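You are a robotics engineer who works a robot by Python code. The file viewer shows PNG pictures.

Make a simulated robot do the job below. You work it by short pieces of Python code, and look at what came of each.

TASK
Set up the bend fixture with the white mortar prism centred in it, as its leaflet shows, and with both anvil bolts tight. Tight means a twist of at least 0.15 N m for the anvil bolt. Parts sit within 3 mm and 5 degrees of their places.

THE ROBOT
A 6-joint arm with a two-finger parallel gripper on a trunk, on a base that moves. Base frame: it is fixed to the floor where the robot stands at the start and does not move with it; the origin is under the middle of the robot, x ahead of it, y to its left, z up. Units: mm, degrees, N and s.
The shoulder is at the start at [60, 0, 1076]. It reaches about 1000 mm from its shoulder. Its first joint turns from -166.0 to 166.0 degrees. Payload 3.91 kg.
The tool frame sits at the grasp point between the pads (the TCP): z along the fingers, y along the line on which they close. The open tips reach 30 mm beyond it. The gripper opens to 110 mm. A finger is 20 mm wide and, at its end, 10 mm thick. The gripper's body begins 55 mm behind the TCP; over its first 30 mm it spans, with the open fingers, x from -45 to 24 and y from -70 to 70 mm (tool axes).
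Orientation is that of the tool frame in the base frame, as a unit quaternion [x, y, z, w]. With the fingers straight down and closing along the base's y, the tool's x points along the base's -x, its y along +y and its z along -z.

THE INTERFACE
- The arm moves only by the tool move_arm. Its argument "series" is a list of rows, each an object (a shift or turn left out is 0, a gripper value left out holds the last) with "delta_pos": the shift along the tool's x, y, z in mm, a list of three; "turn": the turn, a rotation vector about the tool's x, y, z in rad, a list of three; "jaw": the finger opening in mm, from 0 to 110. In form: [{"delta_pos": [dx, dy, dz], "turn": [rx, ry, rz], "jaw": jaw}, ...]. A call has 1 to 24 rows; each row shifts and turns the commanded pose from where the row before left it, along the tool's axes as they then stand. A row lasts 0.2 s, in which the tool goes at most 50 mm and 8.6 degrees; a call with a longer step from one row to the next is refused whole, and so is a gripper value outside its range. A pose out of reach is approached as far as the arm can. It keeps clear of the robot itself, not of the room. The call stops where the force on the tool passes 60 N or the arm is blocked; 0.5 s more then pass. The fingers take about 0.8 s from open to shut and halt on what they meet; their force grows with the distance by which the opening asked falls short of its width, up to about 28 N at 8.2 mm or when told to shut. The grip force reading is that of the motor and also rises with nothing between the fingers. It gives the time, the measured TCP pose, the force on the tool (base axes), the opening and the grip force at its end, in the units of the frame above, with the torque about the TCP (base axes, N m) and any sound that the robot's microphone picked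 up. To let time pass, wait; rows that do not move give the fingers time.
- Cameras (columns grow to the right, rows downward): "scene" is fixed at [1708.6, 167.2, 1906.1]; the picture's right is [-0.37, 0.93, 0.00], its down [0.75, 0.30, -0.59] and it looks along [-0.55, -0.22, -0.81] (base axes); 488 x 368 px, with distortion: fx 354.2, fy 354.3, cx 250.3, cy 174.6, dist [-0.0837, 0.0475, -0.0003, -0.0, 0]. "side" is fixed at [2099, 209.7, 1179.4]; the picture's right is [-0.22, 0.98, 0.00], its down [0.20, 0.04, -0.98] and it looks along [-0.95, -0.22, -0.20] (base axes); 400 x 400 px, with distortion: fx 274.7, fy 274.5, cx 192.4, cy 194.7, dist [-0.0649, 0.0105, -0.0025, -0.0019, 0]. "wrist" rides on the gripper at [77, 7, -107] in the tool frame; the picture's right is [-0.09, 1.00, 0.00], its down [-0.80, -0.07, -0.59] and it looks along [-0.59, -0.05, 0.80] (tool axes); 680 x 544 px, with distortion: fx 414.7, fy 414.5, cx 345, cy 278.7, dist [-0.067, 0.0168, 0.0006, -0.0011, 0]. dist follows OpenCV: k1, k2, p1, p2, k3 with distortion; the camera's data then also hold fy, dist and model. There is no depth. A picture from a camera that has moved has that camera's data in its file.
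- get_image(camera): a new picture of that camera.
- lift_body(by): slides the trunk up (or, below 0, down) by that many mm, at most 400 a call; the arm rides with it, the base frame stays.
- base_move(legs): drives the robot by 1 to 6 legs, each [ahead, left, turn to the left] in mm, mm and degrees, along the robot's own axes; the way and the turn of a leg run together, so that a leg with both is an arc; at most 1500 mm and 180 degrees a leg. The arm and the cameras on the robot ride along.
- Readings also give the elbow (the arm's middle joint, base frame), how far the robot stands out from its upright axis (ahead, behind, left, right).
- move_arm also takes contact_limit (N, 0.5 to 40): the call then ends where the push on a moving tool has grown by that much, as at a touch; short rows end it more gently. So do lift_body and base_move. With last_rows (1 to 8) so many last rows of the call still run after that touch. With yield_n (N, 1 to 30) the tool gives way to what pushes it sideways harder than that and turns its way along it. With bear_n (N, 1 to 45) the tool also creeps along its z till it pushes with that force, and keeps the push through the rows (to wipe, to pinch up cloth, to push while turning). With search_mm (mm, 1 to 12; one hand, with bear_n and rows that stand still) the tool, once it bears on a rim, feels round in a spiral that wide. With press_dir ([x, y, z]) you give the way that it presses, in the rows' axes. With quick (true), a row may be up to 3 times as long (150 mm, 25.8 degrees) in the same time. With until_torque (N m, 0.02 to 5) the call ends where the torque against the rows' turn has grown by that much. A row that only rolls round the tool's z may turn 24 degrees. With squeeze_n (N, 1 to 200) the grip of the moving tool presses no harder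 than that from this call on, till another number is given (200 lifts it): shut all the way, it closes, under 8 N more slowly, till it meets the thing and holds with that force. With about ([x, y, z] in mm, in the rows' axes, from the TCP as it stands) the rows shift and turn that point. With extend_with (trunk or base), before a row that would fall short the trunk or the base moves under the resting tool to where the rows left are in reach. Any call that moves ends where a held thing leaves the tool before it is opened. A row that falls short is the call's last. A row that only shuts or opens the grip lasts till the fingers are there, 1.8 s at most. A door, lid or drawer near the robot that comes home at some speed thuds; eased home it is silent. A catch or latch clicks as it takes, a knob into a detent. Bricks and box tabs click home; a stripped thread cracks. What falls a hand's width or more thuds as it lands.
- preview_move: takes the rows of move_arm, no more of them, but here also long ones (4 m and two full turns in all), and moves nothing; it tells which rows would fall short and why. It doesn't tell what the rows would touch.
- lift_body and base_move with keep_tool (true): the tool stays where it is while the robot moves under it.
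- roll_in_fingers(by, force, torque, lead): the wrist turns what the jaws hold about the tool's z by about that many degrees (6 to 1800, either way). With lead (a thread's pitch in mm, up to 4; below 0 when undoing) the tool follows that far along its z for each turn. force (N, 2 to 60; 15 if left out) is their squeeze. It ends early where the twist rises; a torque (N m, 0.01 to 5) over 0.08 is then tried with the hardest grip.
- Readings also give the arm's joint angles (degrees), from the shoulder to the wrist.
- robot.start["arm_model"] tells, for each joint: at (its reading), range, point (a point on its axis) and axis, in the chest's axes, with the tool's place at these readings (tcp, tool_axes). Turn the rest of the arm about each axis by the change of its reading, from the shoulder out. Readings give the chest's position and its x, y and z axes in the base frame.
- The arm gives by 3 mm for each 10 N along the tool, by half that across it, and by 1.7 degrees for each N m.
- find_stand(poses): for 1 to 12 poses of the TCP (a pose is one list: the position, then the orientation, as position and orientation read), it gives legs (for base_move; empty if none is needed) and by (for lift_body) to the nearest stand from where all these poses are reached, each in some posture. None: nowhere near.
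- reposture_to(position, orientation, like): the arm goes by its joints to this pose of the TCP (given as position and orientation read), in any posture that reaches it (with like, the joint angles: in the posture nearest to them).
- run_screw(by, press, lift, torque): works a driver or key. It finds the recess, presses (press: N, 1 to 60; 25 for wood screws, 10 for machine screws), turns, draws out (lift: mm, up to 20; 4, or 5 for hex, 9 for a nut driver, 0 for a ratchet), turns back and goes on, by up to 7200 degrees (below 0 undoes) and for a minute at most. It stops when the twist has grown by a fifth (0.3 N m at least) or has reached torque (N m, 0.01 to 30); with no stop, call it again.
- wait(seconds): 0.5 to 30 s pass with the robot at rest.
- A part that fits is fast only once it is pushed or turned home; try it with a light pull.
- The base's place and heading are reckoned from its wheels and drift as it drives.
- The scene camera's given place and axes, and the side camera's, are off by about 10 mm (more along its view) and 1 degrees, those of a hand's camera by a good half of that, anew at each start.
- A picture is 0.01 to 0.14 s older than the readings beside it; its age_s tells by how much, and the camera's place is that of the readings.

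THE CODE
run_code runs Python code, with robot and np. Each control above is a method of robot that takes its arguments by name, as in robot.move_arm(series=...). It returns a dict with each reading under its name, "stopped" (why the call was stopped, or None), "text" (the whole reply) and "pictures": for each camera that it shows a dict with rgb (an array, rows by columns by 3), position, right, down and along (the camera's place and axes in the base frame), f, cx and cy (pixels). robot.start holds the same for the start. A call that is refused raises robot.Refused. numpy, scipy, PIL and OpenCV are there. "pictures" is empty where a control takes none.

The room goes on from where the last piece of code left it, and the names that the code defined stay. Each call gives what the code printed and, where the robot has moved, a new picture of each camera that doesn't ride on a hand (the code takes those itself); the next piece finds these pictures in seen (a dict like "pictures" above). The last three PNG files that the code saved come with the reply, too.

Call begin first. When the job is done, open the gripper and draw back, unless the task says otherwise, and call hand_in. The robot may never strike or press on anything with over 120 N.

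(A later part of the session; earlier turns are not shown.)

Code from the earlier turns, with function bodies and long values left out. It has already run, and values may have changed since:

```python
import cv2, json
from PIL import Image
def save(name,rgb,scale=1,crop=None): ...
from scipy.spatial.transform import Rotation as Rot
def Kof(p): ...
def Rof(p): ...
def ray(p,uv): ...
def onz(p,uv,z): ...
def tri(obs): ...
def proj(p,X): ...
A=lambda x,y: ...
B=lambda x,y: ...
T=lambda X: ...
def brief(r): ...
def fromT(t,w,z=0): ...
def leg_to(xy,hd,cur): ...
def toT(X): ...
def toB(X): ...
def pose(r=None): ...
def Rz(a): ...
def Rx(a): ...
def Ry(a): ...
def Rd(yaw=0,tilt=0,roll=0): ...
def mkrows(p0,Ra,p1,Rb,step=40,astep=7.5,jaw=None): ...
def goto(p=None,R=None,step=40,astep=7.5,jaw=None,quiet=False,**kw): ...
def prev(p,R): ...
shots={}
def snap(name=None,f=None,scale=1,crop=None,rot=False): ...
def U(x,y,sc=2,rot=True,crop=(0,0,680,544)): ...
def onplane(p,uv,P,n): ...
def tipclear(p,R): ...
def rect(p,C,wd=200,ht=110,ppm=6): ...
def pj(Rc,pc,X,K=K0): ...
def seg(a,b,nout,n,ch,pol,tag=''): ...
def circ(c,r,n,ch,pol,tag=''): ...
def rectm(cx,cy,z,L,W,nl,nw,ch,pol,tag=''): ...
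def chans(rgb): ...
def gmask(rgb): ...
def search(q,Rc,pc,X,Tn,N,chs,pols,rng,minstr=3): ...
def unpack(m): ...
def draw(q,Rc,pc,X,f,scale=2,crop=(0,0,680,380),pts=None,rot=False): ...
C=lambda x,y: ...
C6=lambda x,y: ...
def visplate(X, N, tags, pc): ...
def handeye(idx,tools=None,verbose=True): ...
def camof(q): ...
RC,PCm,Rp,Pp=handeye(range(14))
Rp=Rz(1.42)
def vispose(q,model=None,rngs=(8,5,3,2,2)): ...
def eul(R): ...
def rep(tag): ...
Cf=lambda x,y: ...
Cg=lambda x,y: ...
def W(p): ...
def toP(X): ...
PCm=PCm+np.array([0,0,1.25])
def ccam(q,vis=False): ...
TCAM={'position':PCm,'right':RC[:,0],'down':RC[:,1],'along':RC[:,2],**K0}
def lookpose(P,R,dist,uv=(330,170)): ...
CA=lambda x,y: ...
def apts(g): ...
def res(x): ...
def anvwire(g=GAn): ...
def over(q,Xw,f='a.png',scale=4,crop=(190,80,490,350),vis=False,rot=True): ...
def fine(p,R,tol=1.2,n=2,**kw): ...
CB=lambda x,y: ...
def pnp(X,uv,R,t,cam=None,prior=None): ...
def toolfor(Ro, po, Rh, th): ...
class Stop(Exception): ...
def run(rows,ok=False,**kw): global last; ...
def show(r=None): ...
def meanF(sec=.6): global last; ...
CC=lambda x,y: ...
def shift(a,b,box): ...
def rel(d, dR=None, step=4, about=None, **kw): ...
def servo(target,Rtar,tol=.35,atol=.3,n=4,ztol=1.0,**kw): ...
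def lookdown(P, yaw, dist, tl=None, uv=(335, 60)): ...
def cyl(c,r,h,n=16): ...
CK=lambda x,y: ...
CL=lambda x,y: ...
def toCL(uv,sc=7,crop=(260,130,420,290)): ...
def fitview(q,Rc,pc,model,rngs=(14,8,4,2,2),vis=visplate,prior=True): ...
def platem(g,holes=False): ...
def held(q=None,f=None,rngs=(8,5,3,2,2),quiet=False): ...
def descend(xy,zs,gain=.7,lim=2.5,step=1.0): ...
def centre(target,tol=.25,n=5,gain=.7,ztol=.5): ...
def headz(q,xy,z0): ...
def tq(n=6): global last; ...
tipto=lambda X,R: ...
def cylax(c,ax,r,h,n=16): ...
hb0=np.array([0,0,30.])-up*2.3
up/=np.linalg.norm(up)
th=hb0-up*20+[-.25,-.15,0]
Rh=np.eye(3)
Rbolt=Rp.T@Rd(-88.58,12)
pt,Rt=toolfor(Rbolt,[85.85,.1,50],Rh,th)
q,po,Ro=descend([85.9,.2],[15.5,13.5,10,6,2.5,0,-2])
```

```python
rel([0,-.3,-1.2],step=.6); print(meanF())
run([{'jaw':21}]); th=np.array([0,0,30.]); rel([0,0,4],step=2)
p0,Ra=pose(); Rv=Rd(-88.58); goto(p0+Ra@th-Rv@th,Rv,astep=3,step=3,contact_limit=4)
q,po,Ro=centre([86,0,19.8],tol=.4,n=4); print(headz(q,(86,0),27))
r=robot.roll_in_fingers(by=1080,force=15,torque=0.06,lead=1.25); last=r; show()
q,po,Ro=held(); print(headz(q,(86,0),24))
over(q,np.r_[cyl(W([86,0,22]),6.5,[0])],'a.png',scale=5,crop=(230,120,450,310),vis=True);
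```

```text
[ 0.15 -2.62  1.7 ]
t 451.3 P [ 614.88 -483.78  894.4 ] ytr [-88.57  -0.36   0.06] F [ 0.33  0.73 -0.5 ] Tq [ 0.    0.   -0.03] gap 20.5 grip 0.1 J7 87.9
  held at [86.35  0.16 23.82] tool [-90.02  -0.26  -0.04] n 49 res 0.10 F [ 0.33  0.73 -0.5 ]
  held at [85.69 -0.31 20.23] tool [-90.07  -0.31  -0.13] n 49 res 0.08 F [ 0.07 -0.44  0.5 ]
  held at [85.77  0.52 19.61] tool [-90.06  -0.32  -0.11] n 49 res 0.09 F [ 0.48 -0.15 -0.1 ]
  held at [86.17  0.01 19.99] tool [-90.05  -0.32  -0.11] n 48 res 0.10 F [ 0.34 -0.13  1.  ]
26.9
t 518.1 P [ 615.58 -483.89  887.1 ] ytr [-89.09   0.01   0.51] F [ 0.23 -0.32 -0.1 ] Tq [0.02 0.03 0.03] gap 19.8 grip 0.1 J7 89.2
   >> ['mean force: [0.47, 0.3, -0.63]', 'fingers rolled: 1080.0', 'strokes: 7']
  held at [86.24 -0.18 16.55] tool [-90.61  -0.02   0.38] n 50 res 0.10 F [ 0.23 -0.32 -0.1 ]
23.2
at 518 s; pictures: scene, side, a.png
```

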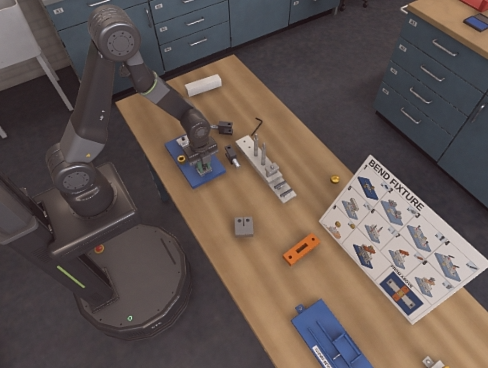

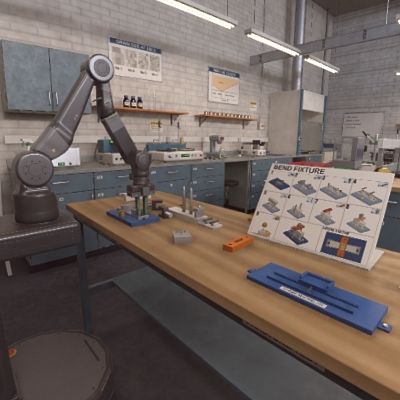

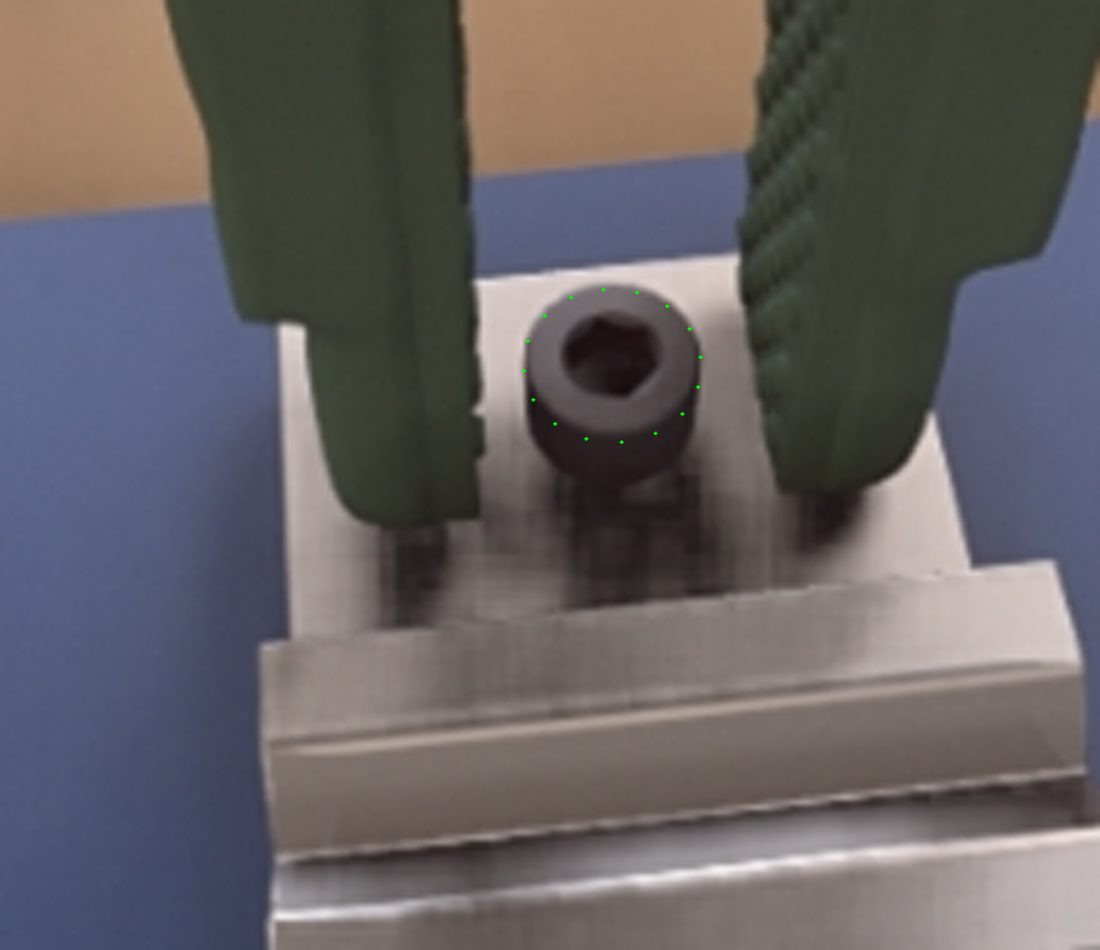

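```python
r=robot.roll_in_fingers(by=700,force=15,torque=0.25,lead=1.25); last=r; show()
q,po,Ro=held(); print(headz(q,(86,0),23))
over(q,np.r_[cyl(W([86,0,22]),6.5,[0])],'a.png',scale=4,crop=(230,120,450,310),vis=True)
rel([0,0,80],step=8)
goto([520,-380,1030],Rd(0,0),jaw=100)
R=Rd(0,5); p=lookpose([505,-200,828],R,250,(335,150)); goto(p,R); snap('Y0','b.png',4,(190,20,490,290),rot=True)
R=Rd(-80,10); p=lookpose([505,-200,828],R,240,(335,150)); goto(p,R); snap('Y1','c.png',4,(190,20,490,290),rot=True);
```

```text
t 571.1 P [ 615.3  -483.85  886.6 ] ytr [-68.91   0.72   0.75] F [-0.24 -0.18  0.3 ] Tq [ 0.05 -0.01  0.  ] gap 19.9 grip 0.1 J7 70.1
   >> ['mean force: [-0.91, 0.28, -0.57]', 'fingers rolled: 700.0', 'strokes: 7']
  held at [86.19 -0.22 15.94] tool [-70.28   0.68   0.7 ] n 57 res 0.11 F [-0.24 -0.18  0.3 ]
22.1
t 575.9 P [ 517.98 -378.   1030.6 ] ytr [-0.11 -0.26 -0.32] F [-0.18  0.24  1.1 ] Tq [-0.02  0.02 -0.01] gap 100.2 grip 0.0 J7 11.8
t 577.3 P [ 508.01 -215.13  956.9 ] ytr [-0.16  5.11  0.22] F [-0.76  0.19 -1.3 ] Tq [ 0.03 -0.   -0.01] gap 100.2 grip 0.0 J7 10.1
t 579.9 P [ 483.64 -207.21  946.8 ] ytr [-80.36  10.09  -0.06] F [-0.25  0.68  0.3 ] Tq [-0.01  0.05  0.03] gap 100.2 grip 0.0 J7 99.0
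at 580 s; pictures: scene, side, a.png, b.png, c.png
```

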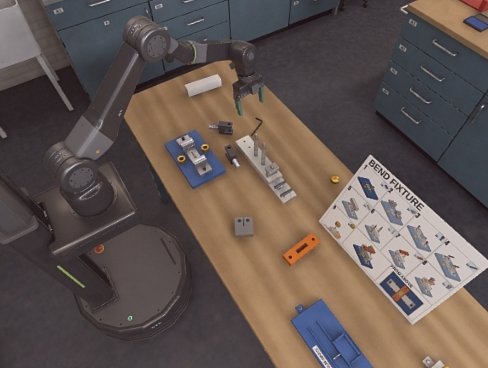

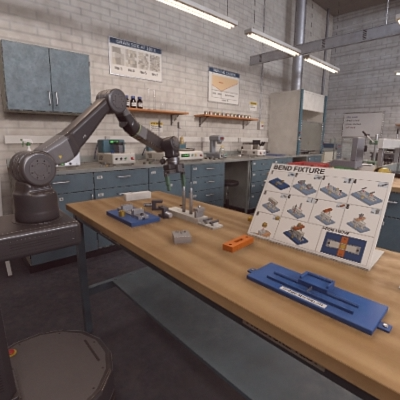

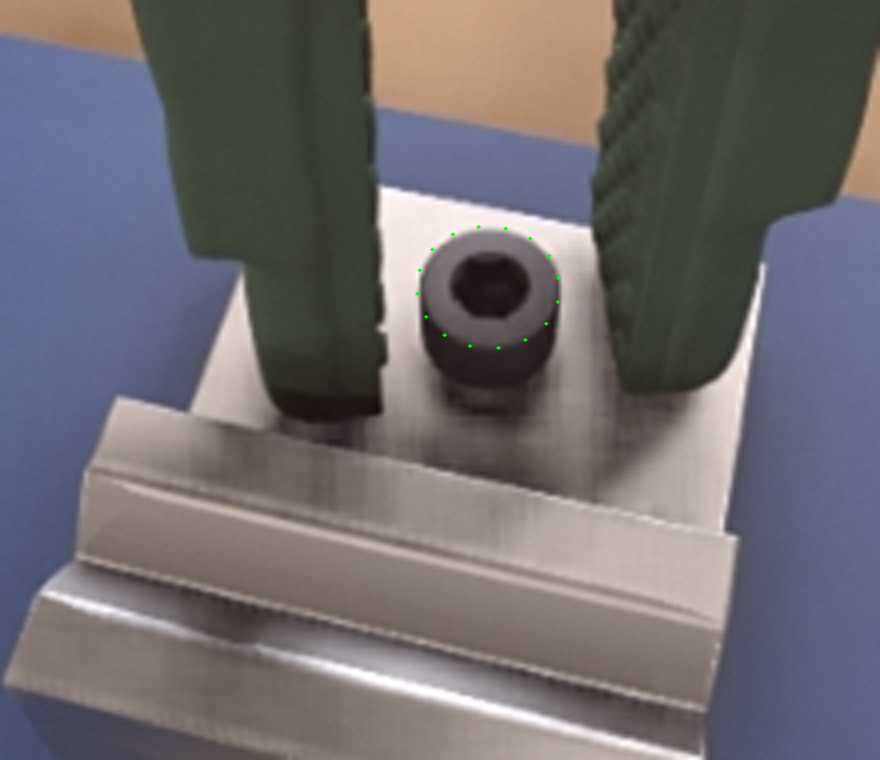

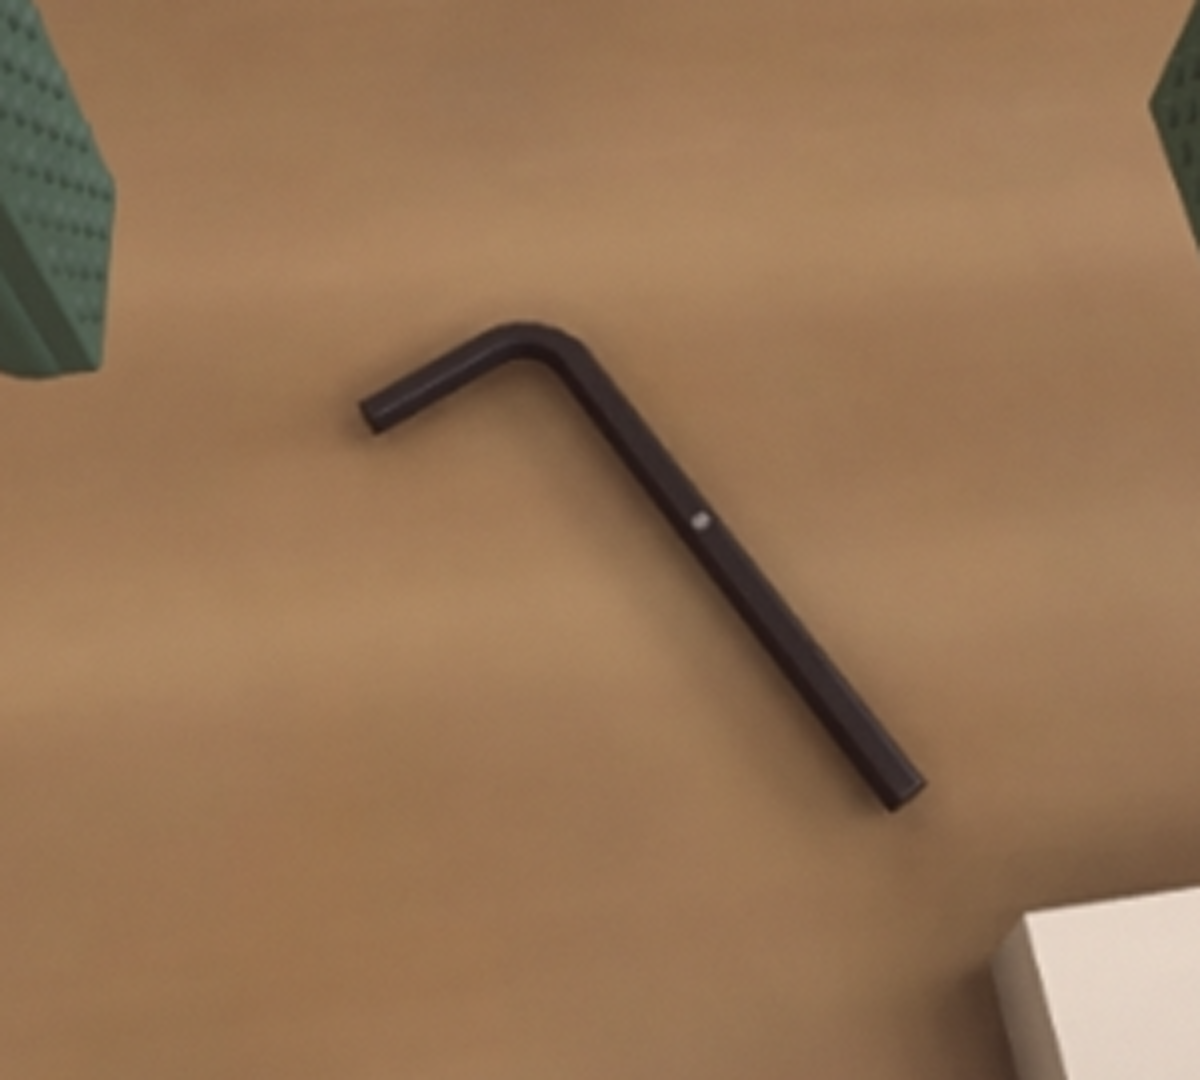

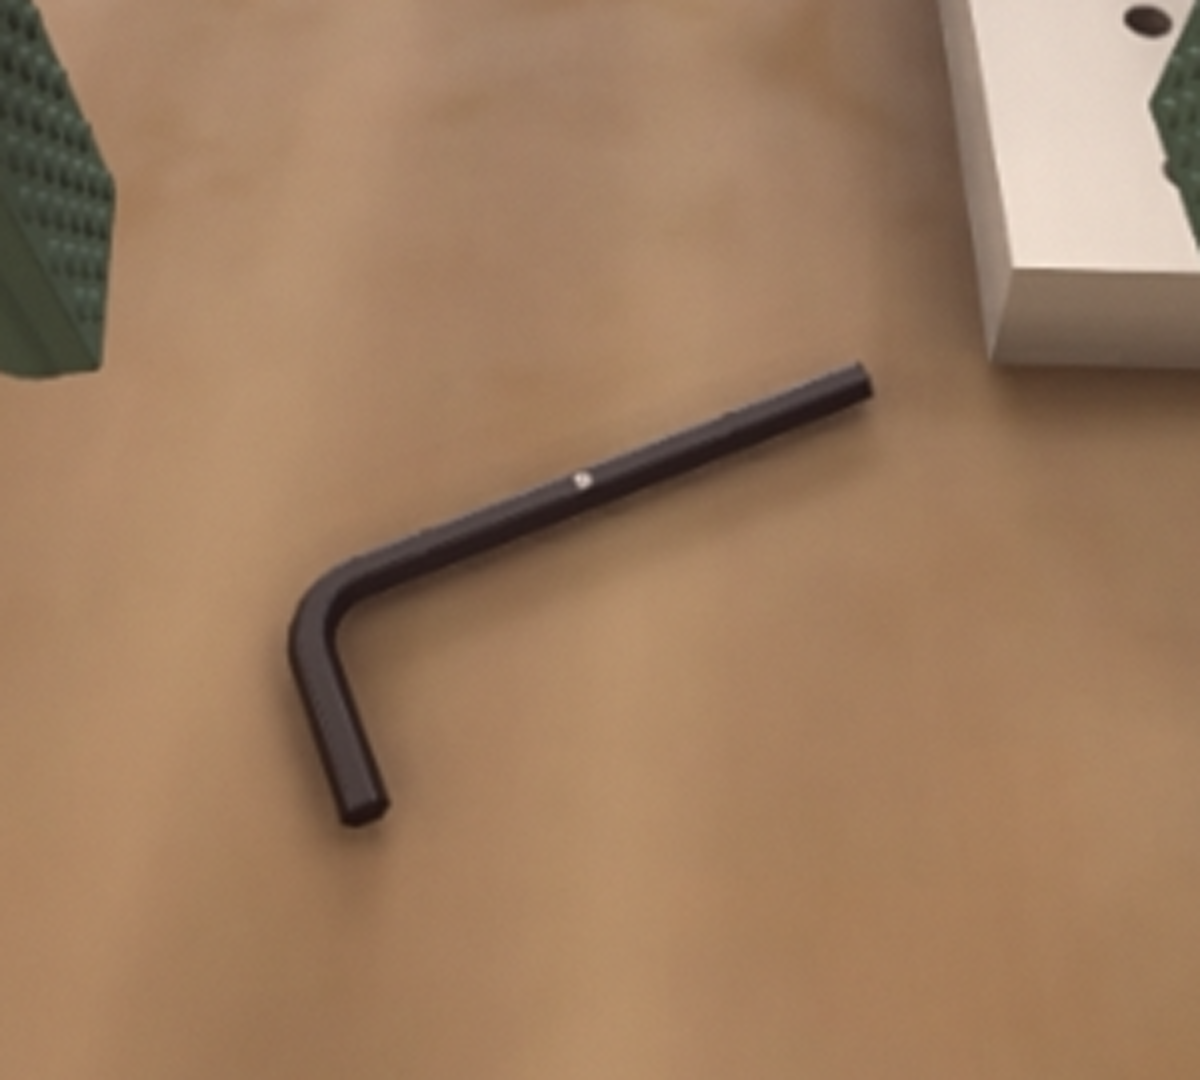

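```python
CY=lambda x,y:U(x,y,4,True,(190,20,490,290))
ya,yb_=ccam(shots['Y0']),ccam(shots['Y1'])
KY={}
for n,a,b in [('long',(908,796),(867,379)),('short',(369,417),(364,812)),('dot',(701,520),(582,480)),('bend',(536,341),(320,607)),('rack',(1024,913),(1012,267)),('rackb',(990,966),(992,361))]:
    X,e=tri([(ya,CY(*a)),(yb_,CY(*b))]); KY[n]=X; print(n,X,np.round(e,2))
zk=825.5
Lg=onz(ya,CY(908,796),zk); Sh=onz(ya,CY(369,417),zk); Dt=onz(ya,CY(701,520),zk+3)
el=(Lg-Dt); el[2]=0; el/=np.linalg.norm(el); cor=Lg+el*((Sh-Lg)@el); es=(Sh-cor); print(Lg,Sh,el,np.degrees(np.arctan2(el[1],el[0])),cor,np.linalg.norm(Lg-cor),np.linalg.norm(es))
# width
a,b=onz(ya,CY(890,811),zk),onz(ya,CY(927,782),zk); print(np.linalg.norm(a-b))
print(last['joint angles'])
```

```text
long [ 540.03 -236.94  824.61] [1.18 1.18]
short [ 469.24 -170.78  823.25] [0.57 0.57]
dot [ 518.22 -194.97  826.33] [0.76 0.76]
bend [ 496.55 -160.14  824.14] [0.44 0.44]
rack [ 547.05 -256.95  844.22] [0.87 0.87]
rackb [ 546.95 -257.56  820.7 ] [0.74 0.74]
[ 540.63 -236.22  825.5 ] [ 469.8  -171.52  825.5 ] [ 0.48 -0.88  0.  ] -61.56665894623612 [ 497.48 -156.53  825.5 ] 90.61554735780459 31.477291012649136
6.522457452142198
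[-12.5, 60.5, 0.0, 53.4, -11.0, 67.2, 99.0]
at 580 s; pictures: none, as the robot has not moved
```

```python
zk=824.5
Lg=(onz(ya,CY(908,796),zk)+onz(yb_,CY(867,379),zk))/2; Sh=(onz(ya,CY(369,417),zk)+onz(yb_,CY(364,812),zk))/2
cor=Lg+el*((Sh-Lg)@el); KEY0=dict(Lg=Lg.copy(),Sh=Sh.copy(),cor=cor.copy(),el=el.copy()); print(KEY0)
kyaw=np.degrees(np.arctan2(el[1],el[0]))+90
gk=cor+el*36; RK1=Rd(kyaw)
goto([gk[0]-10,gk[1],960],RK1,jaw=26); goto([gk[0],gk[1],868],RK1,step=12)
def keywire(cor,el,es):
    return np.array([cor+el*t for t in np.arange(10,91,4)]+[cor+el*90.6]+[cor+es*t for t in np.arange(11.5,32,4)])
es=(Sh-cor)/np.linalg.norm(Sh-cor)
q=snap('Y2'); over(q,keywire(cor,el,es),scale=3,crop=(160,0,520,340));
```

```text
{'Lg': array([ 539.98, -236.86,  824.5 ]), 'Sh': array([ 469.03, -171.21,  824.5 ]), 'cor': array([ 496.41, -156.38,  824.5 ]), 'el': array([ 0.48, -0.88,  0.  ])}
t 583.3 P [ 505.23 -186.04  958.8 ] ytr [29.01  0.22  0.24] F [-0.33 -0.73  0.4 ] Tq [-0.    0.02  0.01] gap 25.9 grip 0.0 J7 -19.7
t 585.3 P [ 513.47 -189.58  871.5 ] ytr [28.43 -0.1  -0.24] F [0.81 0.59 0.1 ] Tq [ 0.02 -0.01  0.02] gap 25.9 grip 0.1 J7 -19.6
at 585 s; pictures: scene, side, a.png
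```

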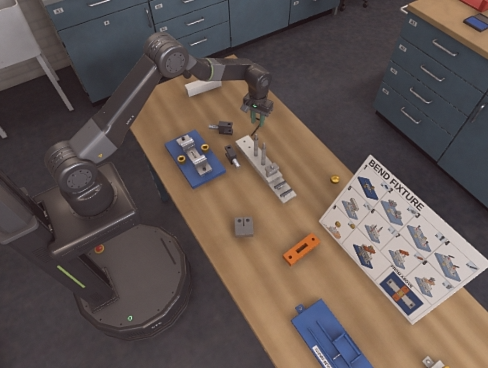

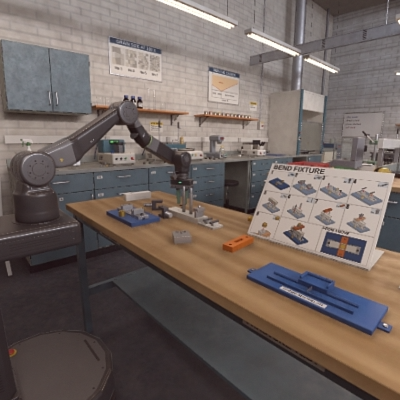

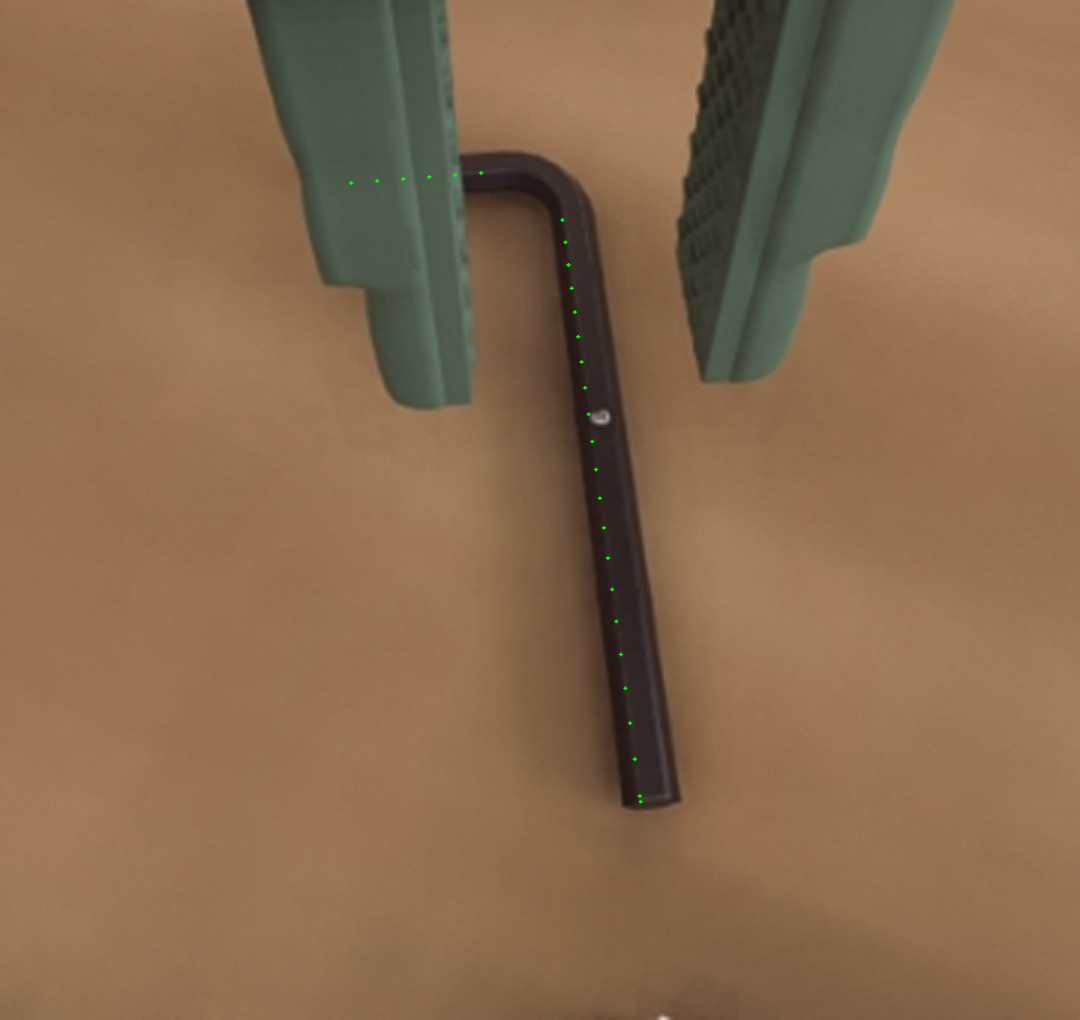

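```python
c=ccam(q); CZ=lambda x,y:U(x,y,3,True,(160,0,520,340))
a=onz(c,CZ(651,800),zk); b=onz(c,CZ(574,222),zk); e2=(a-b)/np.linalg.norm(a-b); tp=c['position']-q['tool'][1]@PCm
gk2=a-e2*54.6; print(a,e2,gk2,tp); d=gk2-tp; d[2]=-12
goto(pose()[0]+d,None,step=4,contact_limit=3)
r=rel([0,0,-13],step=1.2,contact_limit=2,ok=True); show(); print(meanF())
rel([0,0,.4]); run([{'jaw':0}],squeeze_n=10); run([{},{}]); show()
rel([0,0,5],step=2); q=snap('Y3','a.png',3,(160,0,520,340),rot=True); show()
```

```text
[ 540.65 -235.46  824.5 ] [ 0.47 -0.88  0.  ] [ 514.95 -187.29  824.5 ] [ 513.11 -190.58  871.05]
t 586.6 P [ 514.2  -185.47  858.5 ] ytr [28.43 -0.1  -0.24] F [ 0.91  0.28 -0.3 ] Tq [-0.04  0.02  0.02] gap 25.9 grip 0.0 J7 -19.8
t 588.7 P [ 515.73 -184.86  850.1 ] ytr [28.43 -0.11 -0.12] F [-0.08 -0.06  0.8 ] Tq [ 0.02  0.02 -0.03] gap 25.9 grip 0.1 J7 -19.8
   >> ["stopped in row 8: the force on the tool changed by as much as was asked; the commanded pose now lies on the row's line, as far along as the tool got"]
[0.37 0.24 0.01]
t 591.9 P [ 515.13 -185.91  851.7 ] ytr [28.43 -0.31 -0.48] F [ 0.45 -0.79  0.4 ] Tq [ 0.03 -0.02 -0.02] gap 6.2 grip 22.3 J7 -19.5
   >> ['mean force: [-0.02, 0.36, 0.0]']
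t 592.9 P [ 514.69 -185.98  856.9 ] ytr [28.43 -0.31 -0.48] F [-0.8  -0.09 -0.3 ] Tq [-0.02 -0.04  0.03] gap 6.2 grip 23.4 J7 -19.5
at 593 s; pictures: scene, side, a.png
```

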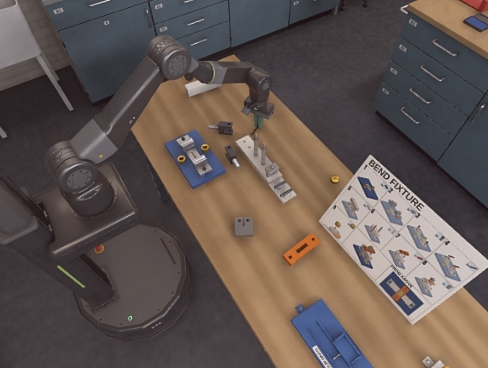

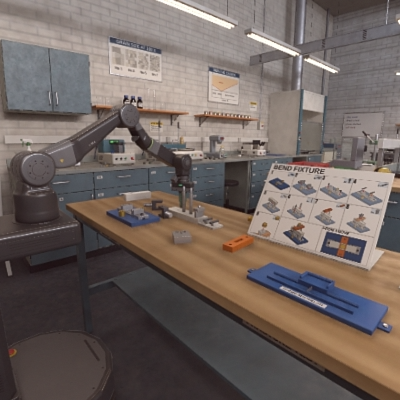

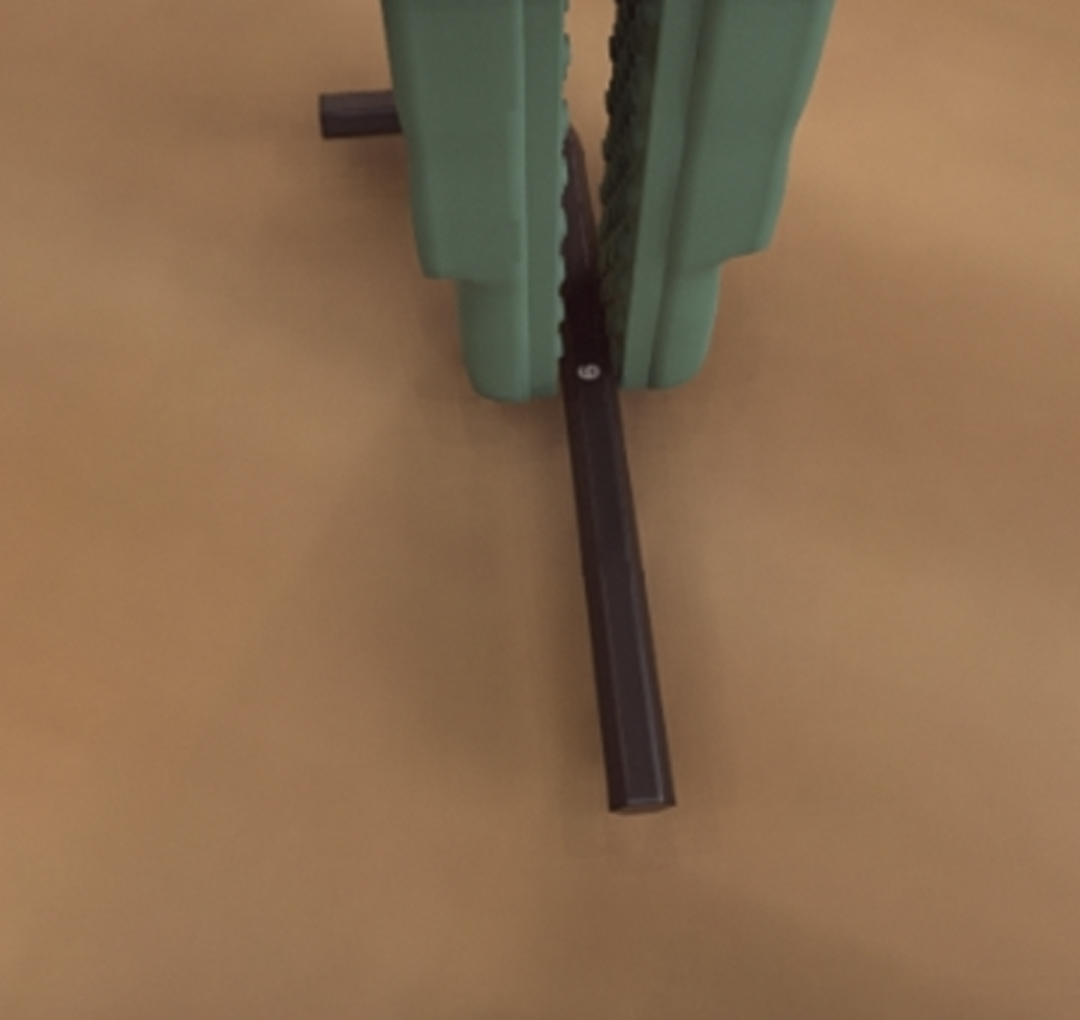

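```python
goto([470,-205,858],Rd(90),step=6,astep=5,contact_limit=4)
r=rel([0,0,-9],step=1.2,contact_limit=2,ok=True); show()
run([{'jaw':24}],squeeze_n=200); rel([0,0,20],step=4)
q=snap('Y4','a.png',3,(160,0,520,340),rot=True); show()
RL=Rd(90,-45)
prev(tipto([472,-205,830],RL),RL)
```

```text
t 596.0 P [ 469.61 -204.03  856.8 ] ytr [89.89  0.31  0.1 ] F [ 0.08  0.06 -0.6 ] Tq [-0.02 -0.02  0.01] gap 6.2 grip 22.8 J7 -77.7
t 597.9 P [ 470.31 -205.5   851.4 ] ytr [89.79  0.21  0.15] F [ 1.06 -0.1  -0.4 ] Tq [-0.03 -0.02 -0.01] gap 6.2 grip 22.5 J7 -77.6
   >> ["stopped in row 7: the force on the tool changed by as much as was asked; the commanded pose now lies on the row's line, as far along as the tool got"]
t 599.8 P [ 468.79 -204.25  870.  ] ytr [89.79  0.26  0.25] F [-0.11 -1.56 -0.6 ] Tq [-0.02 -0.03  0.01] gap 24.5 grip 0.1 J7 -77.5
every row is in reach
at 600 s; pictures: scene, side, a.png
```

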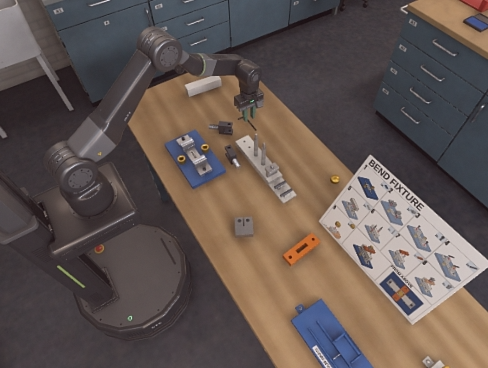

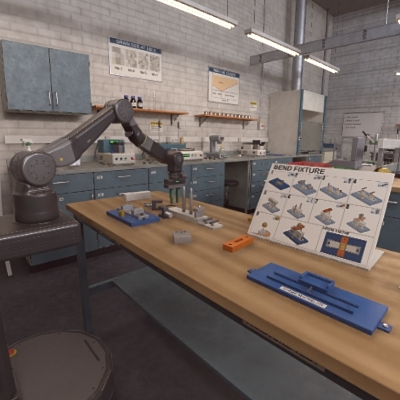

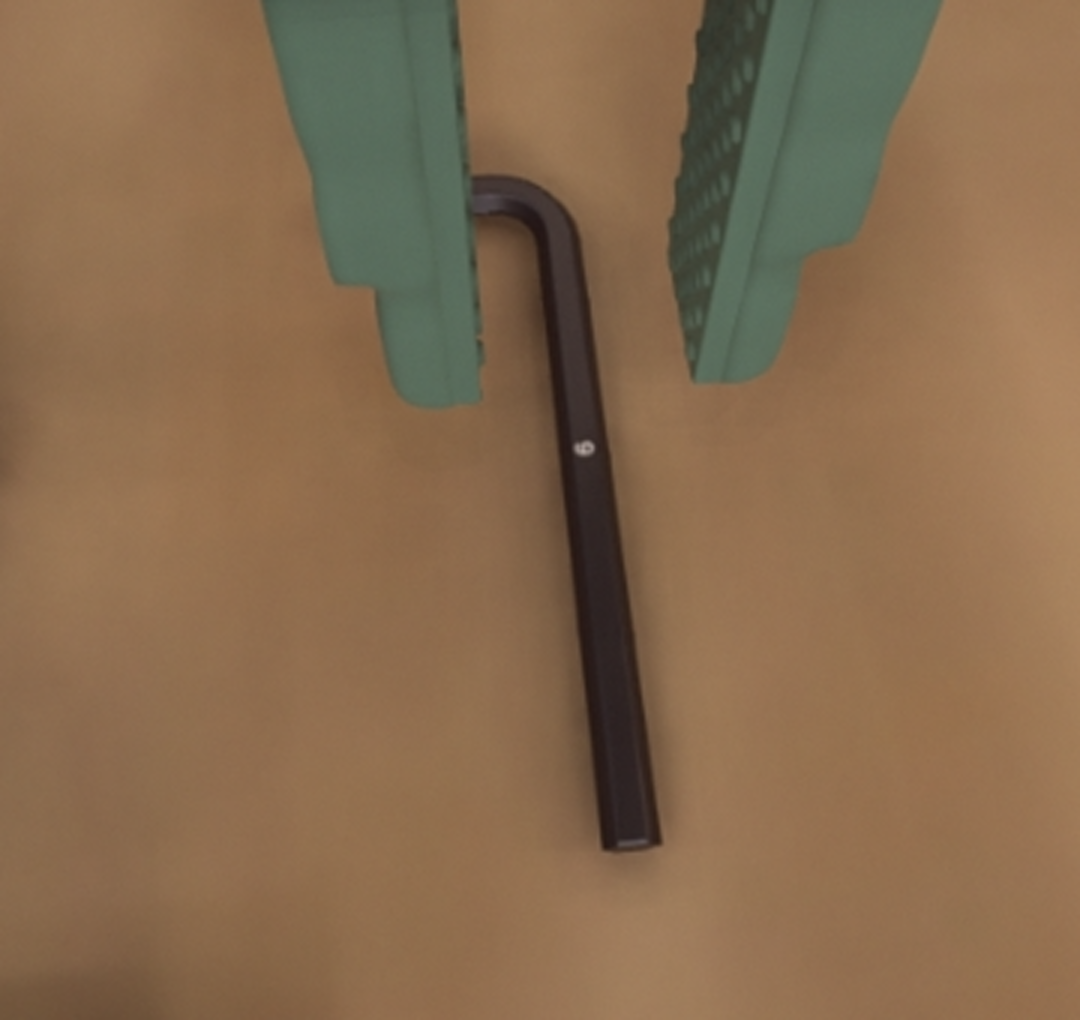

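```python
c=ccam(q); zk=824.0
a=onz(c,CZ(632,845),zk); b=onz(c,CZ(558,245),zk); e2=(a-b)/np.linalg.norm(a-b); gk2=a-e2*55; print(a,e2,gk2)
kyaw=np.degrees(np.arctan2(e2[1],e2[0]))+90; RL=Rd(kyaw,-45); CORN=np.array([-10,0,30.])
goto(pose()[0]+[0,0,25],None,step=10,quiet=True)
goto(np.r_[gk2[:2],850]-RL@CORN,RL,astep=5,step=10); goto(np.r_[gk2[:2],834]-RL@CORN,RL,step=4,contact_limit=3); print(last['joint angles'])
q=snap('Y5'); over(q,keywire(a-e2*90.6,e2,Rz(-90)@e2),scale=3,crop=(160,0,520,340));
```

```text
[ 526.14 -205.5   824.  ] [ 1.   -0.01  0.  ] [ 471.14 -204.95  824.  ]
t 603.9 P [ 460.29 -204.11  878.4 ] ytr [ 89.49 -45.03  -0.19] F [-0.11 -1.56 -0.6 ] Tq [ 0.01 -0.03  0.01] gap 24.5 grip 0.0 J7 -51.1
t 605.2 P [ 455.68 -204.73  861.4 ] ytr [ 89.49 -45.03  -0.19] F [0.36 0.87 0.  ] Tq [-0.   -0.03 -0.04] gap 24.5 grip 0.1 J7 -50.3
[-21.9, 78.2, 0.0, 45.1, -40.8, 81.4, -50.3]
at 605 s; pictures: scene, side, a.png
```

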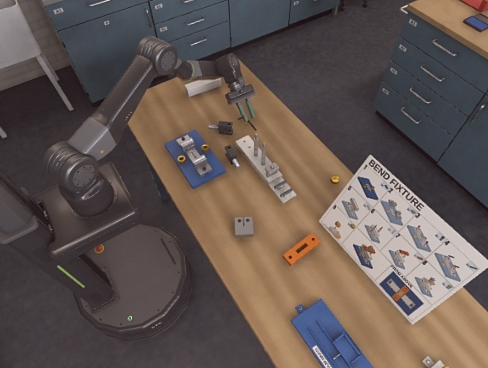

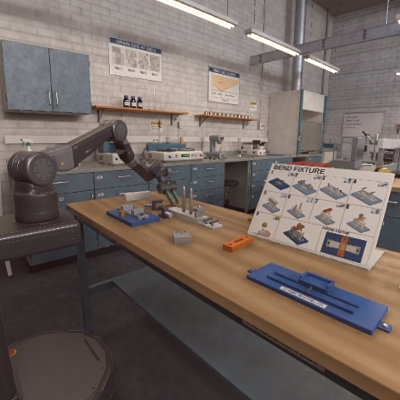

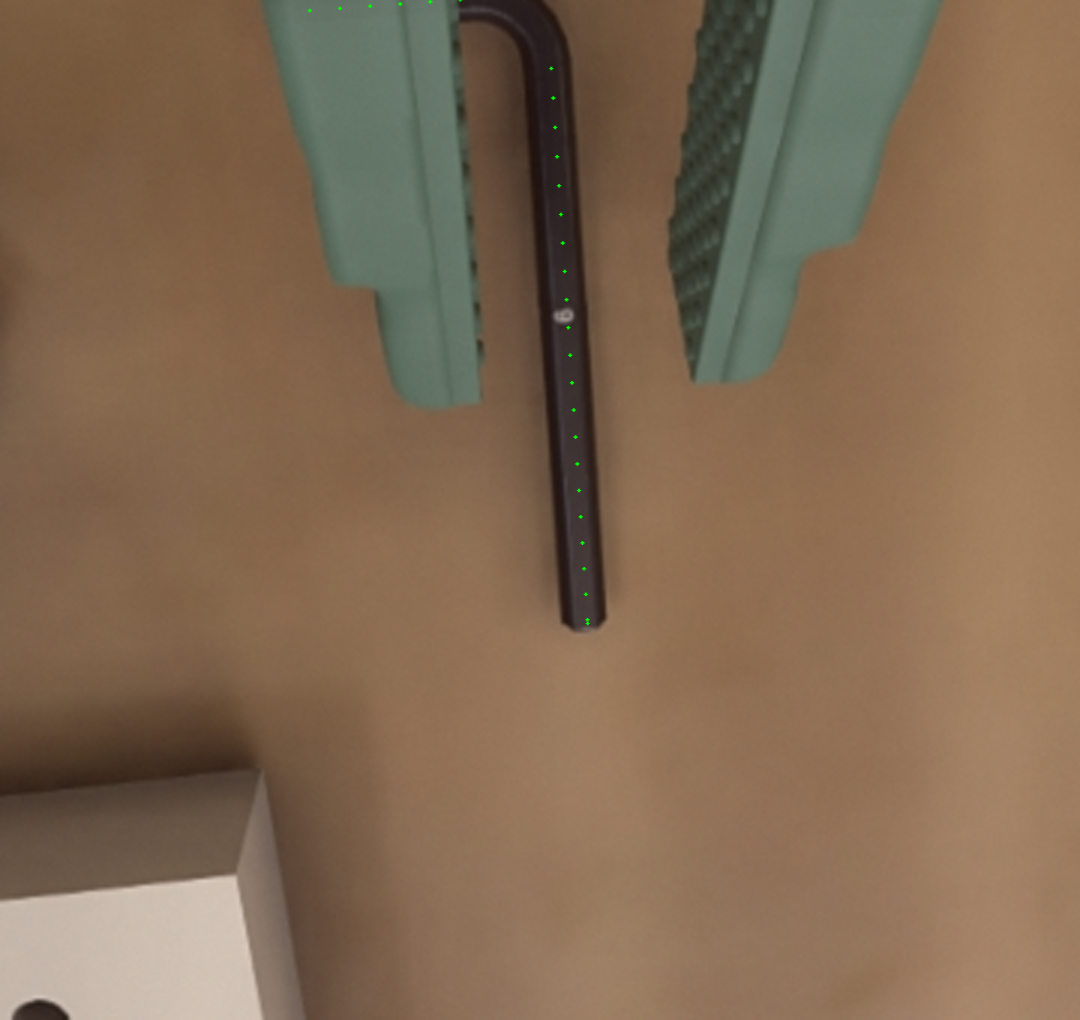

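```python
rel([0,-.6,-6],step=3,contact_limit=3)
r=rel([0,0,-9],step=1,contact_limit=2,ok=True); show(); print(meanF())
rel([0,0,-.3]); print(meanF())
run([{'jaw':0}]); run([{},{}]); show(); k0=snap('Y6'); print(pose()[0]+pose()[1]@CORN)
rel([0,0,7],step=2); print(meanF(1.5)); k1=snap('Y7'); show()
Image.fromarray(np.hstack([cv2.resize(k['rgb'][60:345,250:420],None,fx=4,fy=4,interpolation=cv2.INTER_CUBIC)[::-1,::-1] for k in (k0,k1)])).save('a.png')
```

```text
t 608.3 P [ 457.51 -206.24  848.1 ] ytr [ 89.49 -45.03  -0.19] F [ 0.03 -0.72  0.3 ] Tq [-0.01  0.    0.02] gap 24.6 grip 0.3 J7 -49.7
[-0.12 -0.12  1.2 ]
[1.34 0.67 2.64]
t 611.2 P [ 457.   -205.01  848.6 ] ytr [ 89.1  -45.01  -0.08] F [-0.75 -1.53  2.7 ] Tq [-0.04 -0.03 -0.02] gap 6.0 grip 27.8 J7 -49.5
   >> ['mean force: [0.87, -1.02, 2.85]']
[ 471.14 -205.19  820.32]
[-0.1   0.12 -0.21]
t 613.8 P [ 456.36 -204.48  854.2 ] ytr [ 88.96 -45.03  -0.13] F [-0.2  0.1  0. ] Tq [-0.01  0.02 -0.02] gap 6.0 grip 28.1 J7 -49.9
   >> ['mean force: [-0.15, -0.01, -0.21]']
at 614 s; pictures: scene, side, a.png
```

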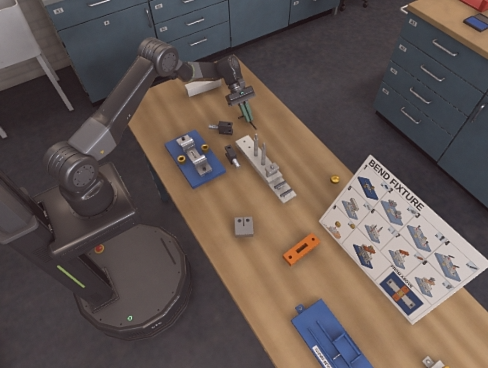

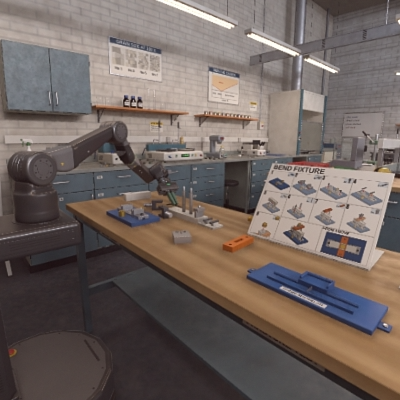

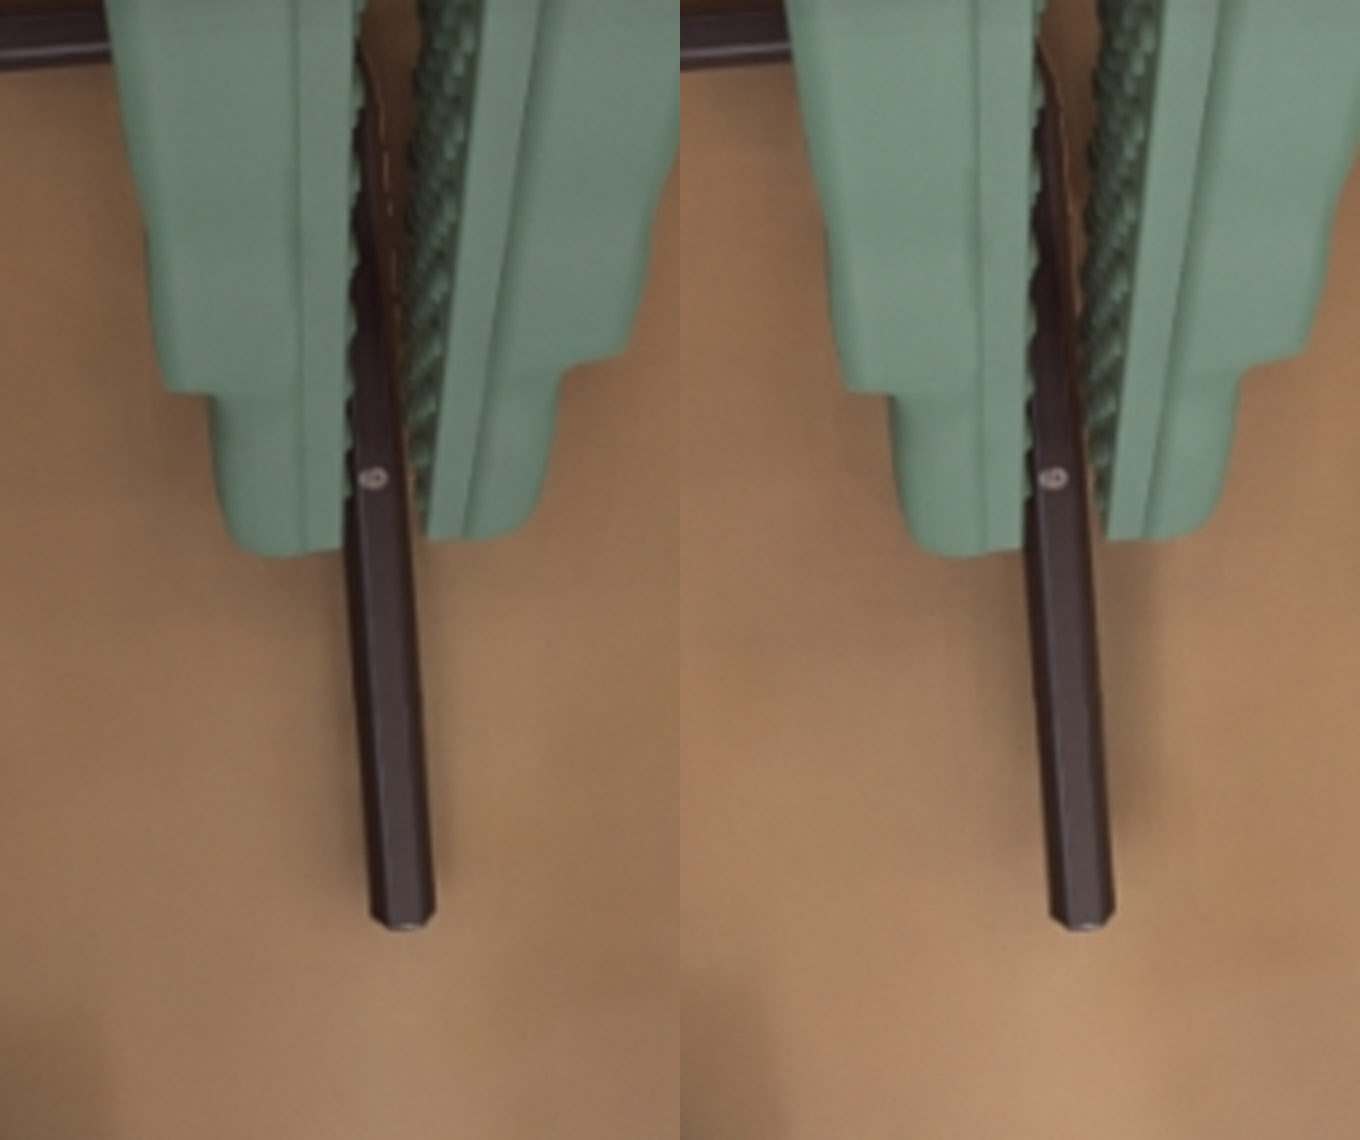

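```python
eT=np.array([1,0,1.])/2**.5; kT=np.array([1,0,-1.])/2**.5
CY2=lambda x,y:U(x,y,4,True,(250,60,420,345))
ktip=onplane(TCAM,CY2(402,917),CORN+3*kT,kT); print(ktip,onplane(TCAM,CY2(402,917),np.zeros(3),np.array([0,1,0.])),(ktip-CORN)@eT)
def gotop(X,R,pt,step=10,astep=5,**kw):
    # move the tool point pt along a straight line while turning
    p0,Ra=pose(); X0=p0+Ra@pt; X=np.array(X,float); rv=Rot.from_matrix(Ra.T@R).as_rotvec()
    n=int(max(1,np.ceil(np.linalg.norm(X-X0)/step),np.ceil(np.degrees(np.linalg.norm(rv))/astep))); rows=[]; pp,RR=p0,Ra
    for i in range(1,n+1):
        Rn=Ra@Rot.from_rotvec(rv*i/n).as_matrix(); pn=X0+(X-X0)*i/n-Rn@pt
        rows.append({'delta_pos':[float(v) for v in RR.T@(pn-pp)],'turn':[float(v) for v in rv/n]}); pp,RR=pn,Rn
    r=run(rows,**kw); show(); return r
gotop([470,-215,890],Rd(90,-30),CORN,step=8)
gotop([460,-220,895],Rd(90,0),CORN); gotop([460,-220,895],Rd(0,0),CORN,astep=6); gotop([460,-220,895],Rd(-75,0),CORN,astep=6)
gotop([480,-220,915],Rd(-75,45),CORN); print(last['joint angles'])
k2=snap('Y8','a.png',2,rot=True); print(shift(k1,k2,(300,100,345,150)))
```

```text
[32.33 -0.44 68.09] [33.87  0.   62.12] 56.867524462920144
t 616.1 P [ 463.17 -216.96  921.1 ] ytr [ 90.05 -30.11  -0.09] F [ 0.28 -0.04 -0.6 ] Tq [ 0.01 -0.02  0.01] gap 6.0 grip 28.4 J7 -57.6
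t 618.0 P [ 469.98 -218.7   925.  ] ytr [90.25  0.31 -0.16] F [-0.13 -0.34 -0.4 ] Tq [ 0.   -0.02  0.01] gap 6.0 grip 28.3 J7 -77.6
t 621.6 P [ 460.47 -229.78  924.3 ] ytr [-0.22 -0.33 -0.11] F [-0.38 -0.15  0.  ] Tq [-0.02 -0.02 -0.02] gap 6.0 grip 27.4 J7 13.9
t 625.2 P [ 450.52 -224.38  926.7 ] ytr [-74.73  -0.15   0.38] F [ 0.56 -0.09  0.1 ] Tq [0.   0.01 0.04] gap 6.0 grip 27.6 J7 89.0
t 627.8 P [ 452.97 -226.07  928.9 ] ytr [-74.9   45.1   -0.11] F [ 0.2 -0.1  0.3] Tq [ 0.01 -0.03 -0.02] gap 6.0 grip 28.4 J7 125.0
[-23.4, 65.3, 0.0, 63.1, -47.9, 70.0, 125.0]
(np.float32(0.4), np.float32(-0.48), 0.9)
at 628 s; pictures: scene, side, a.png
```

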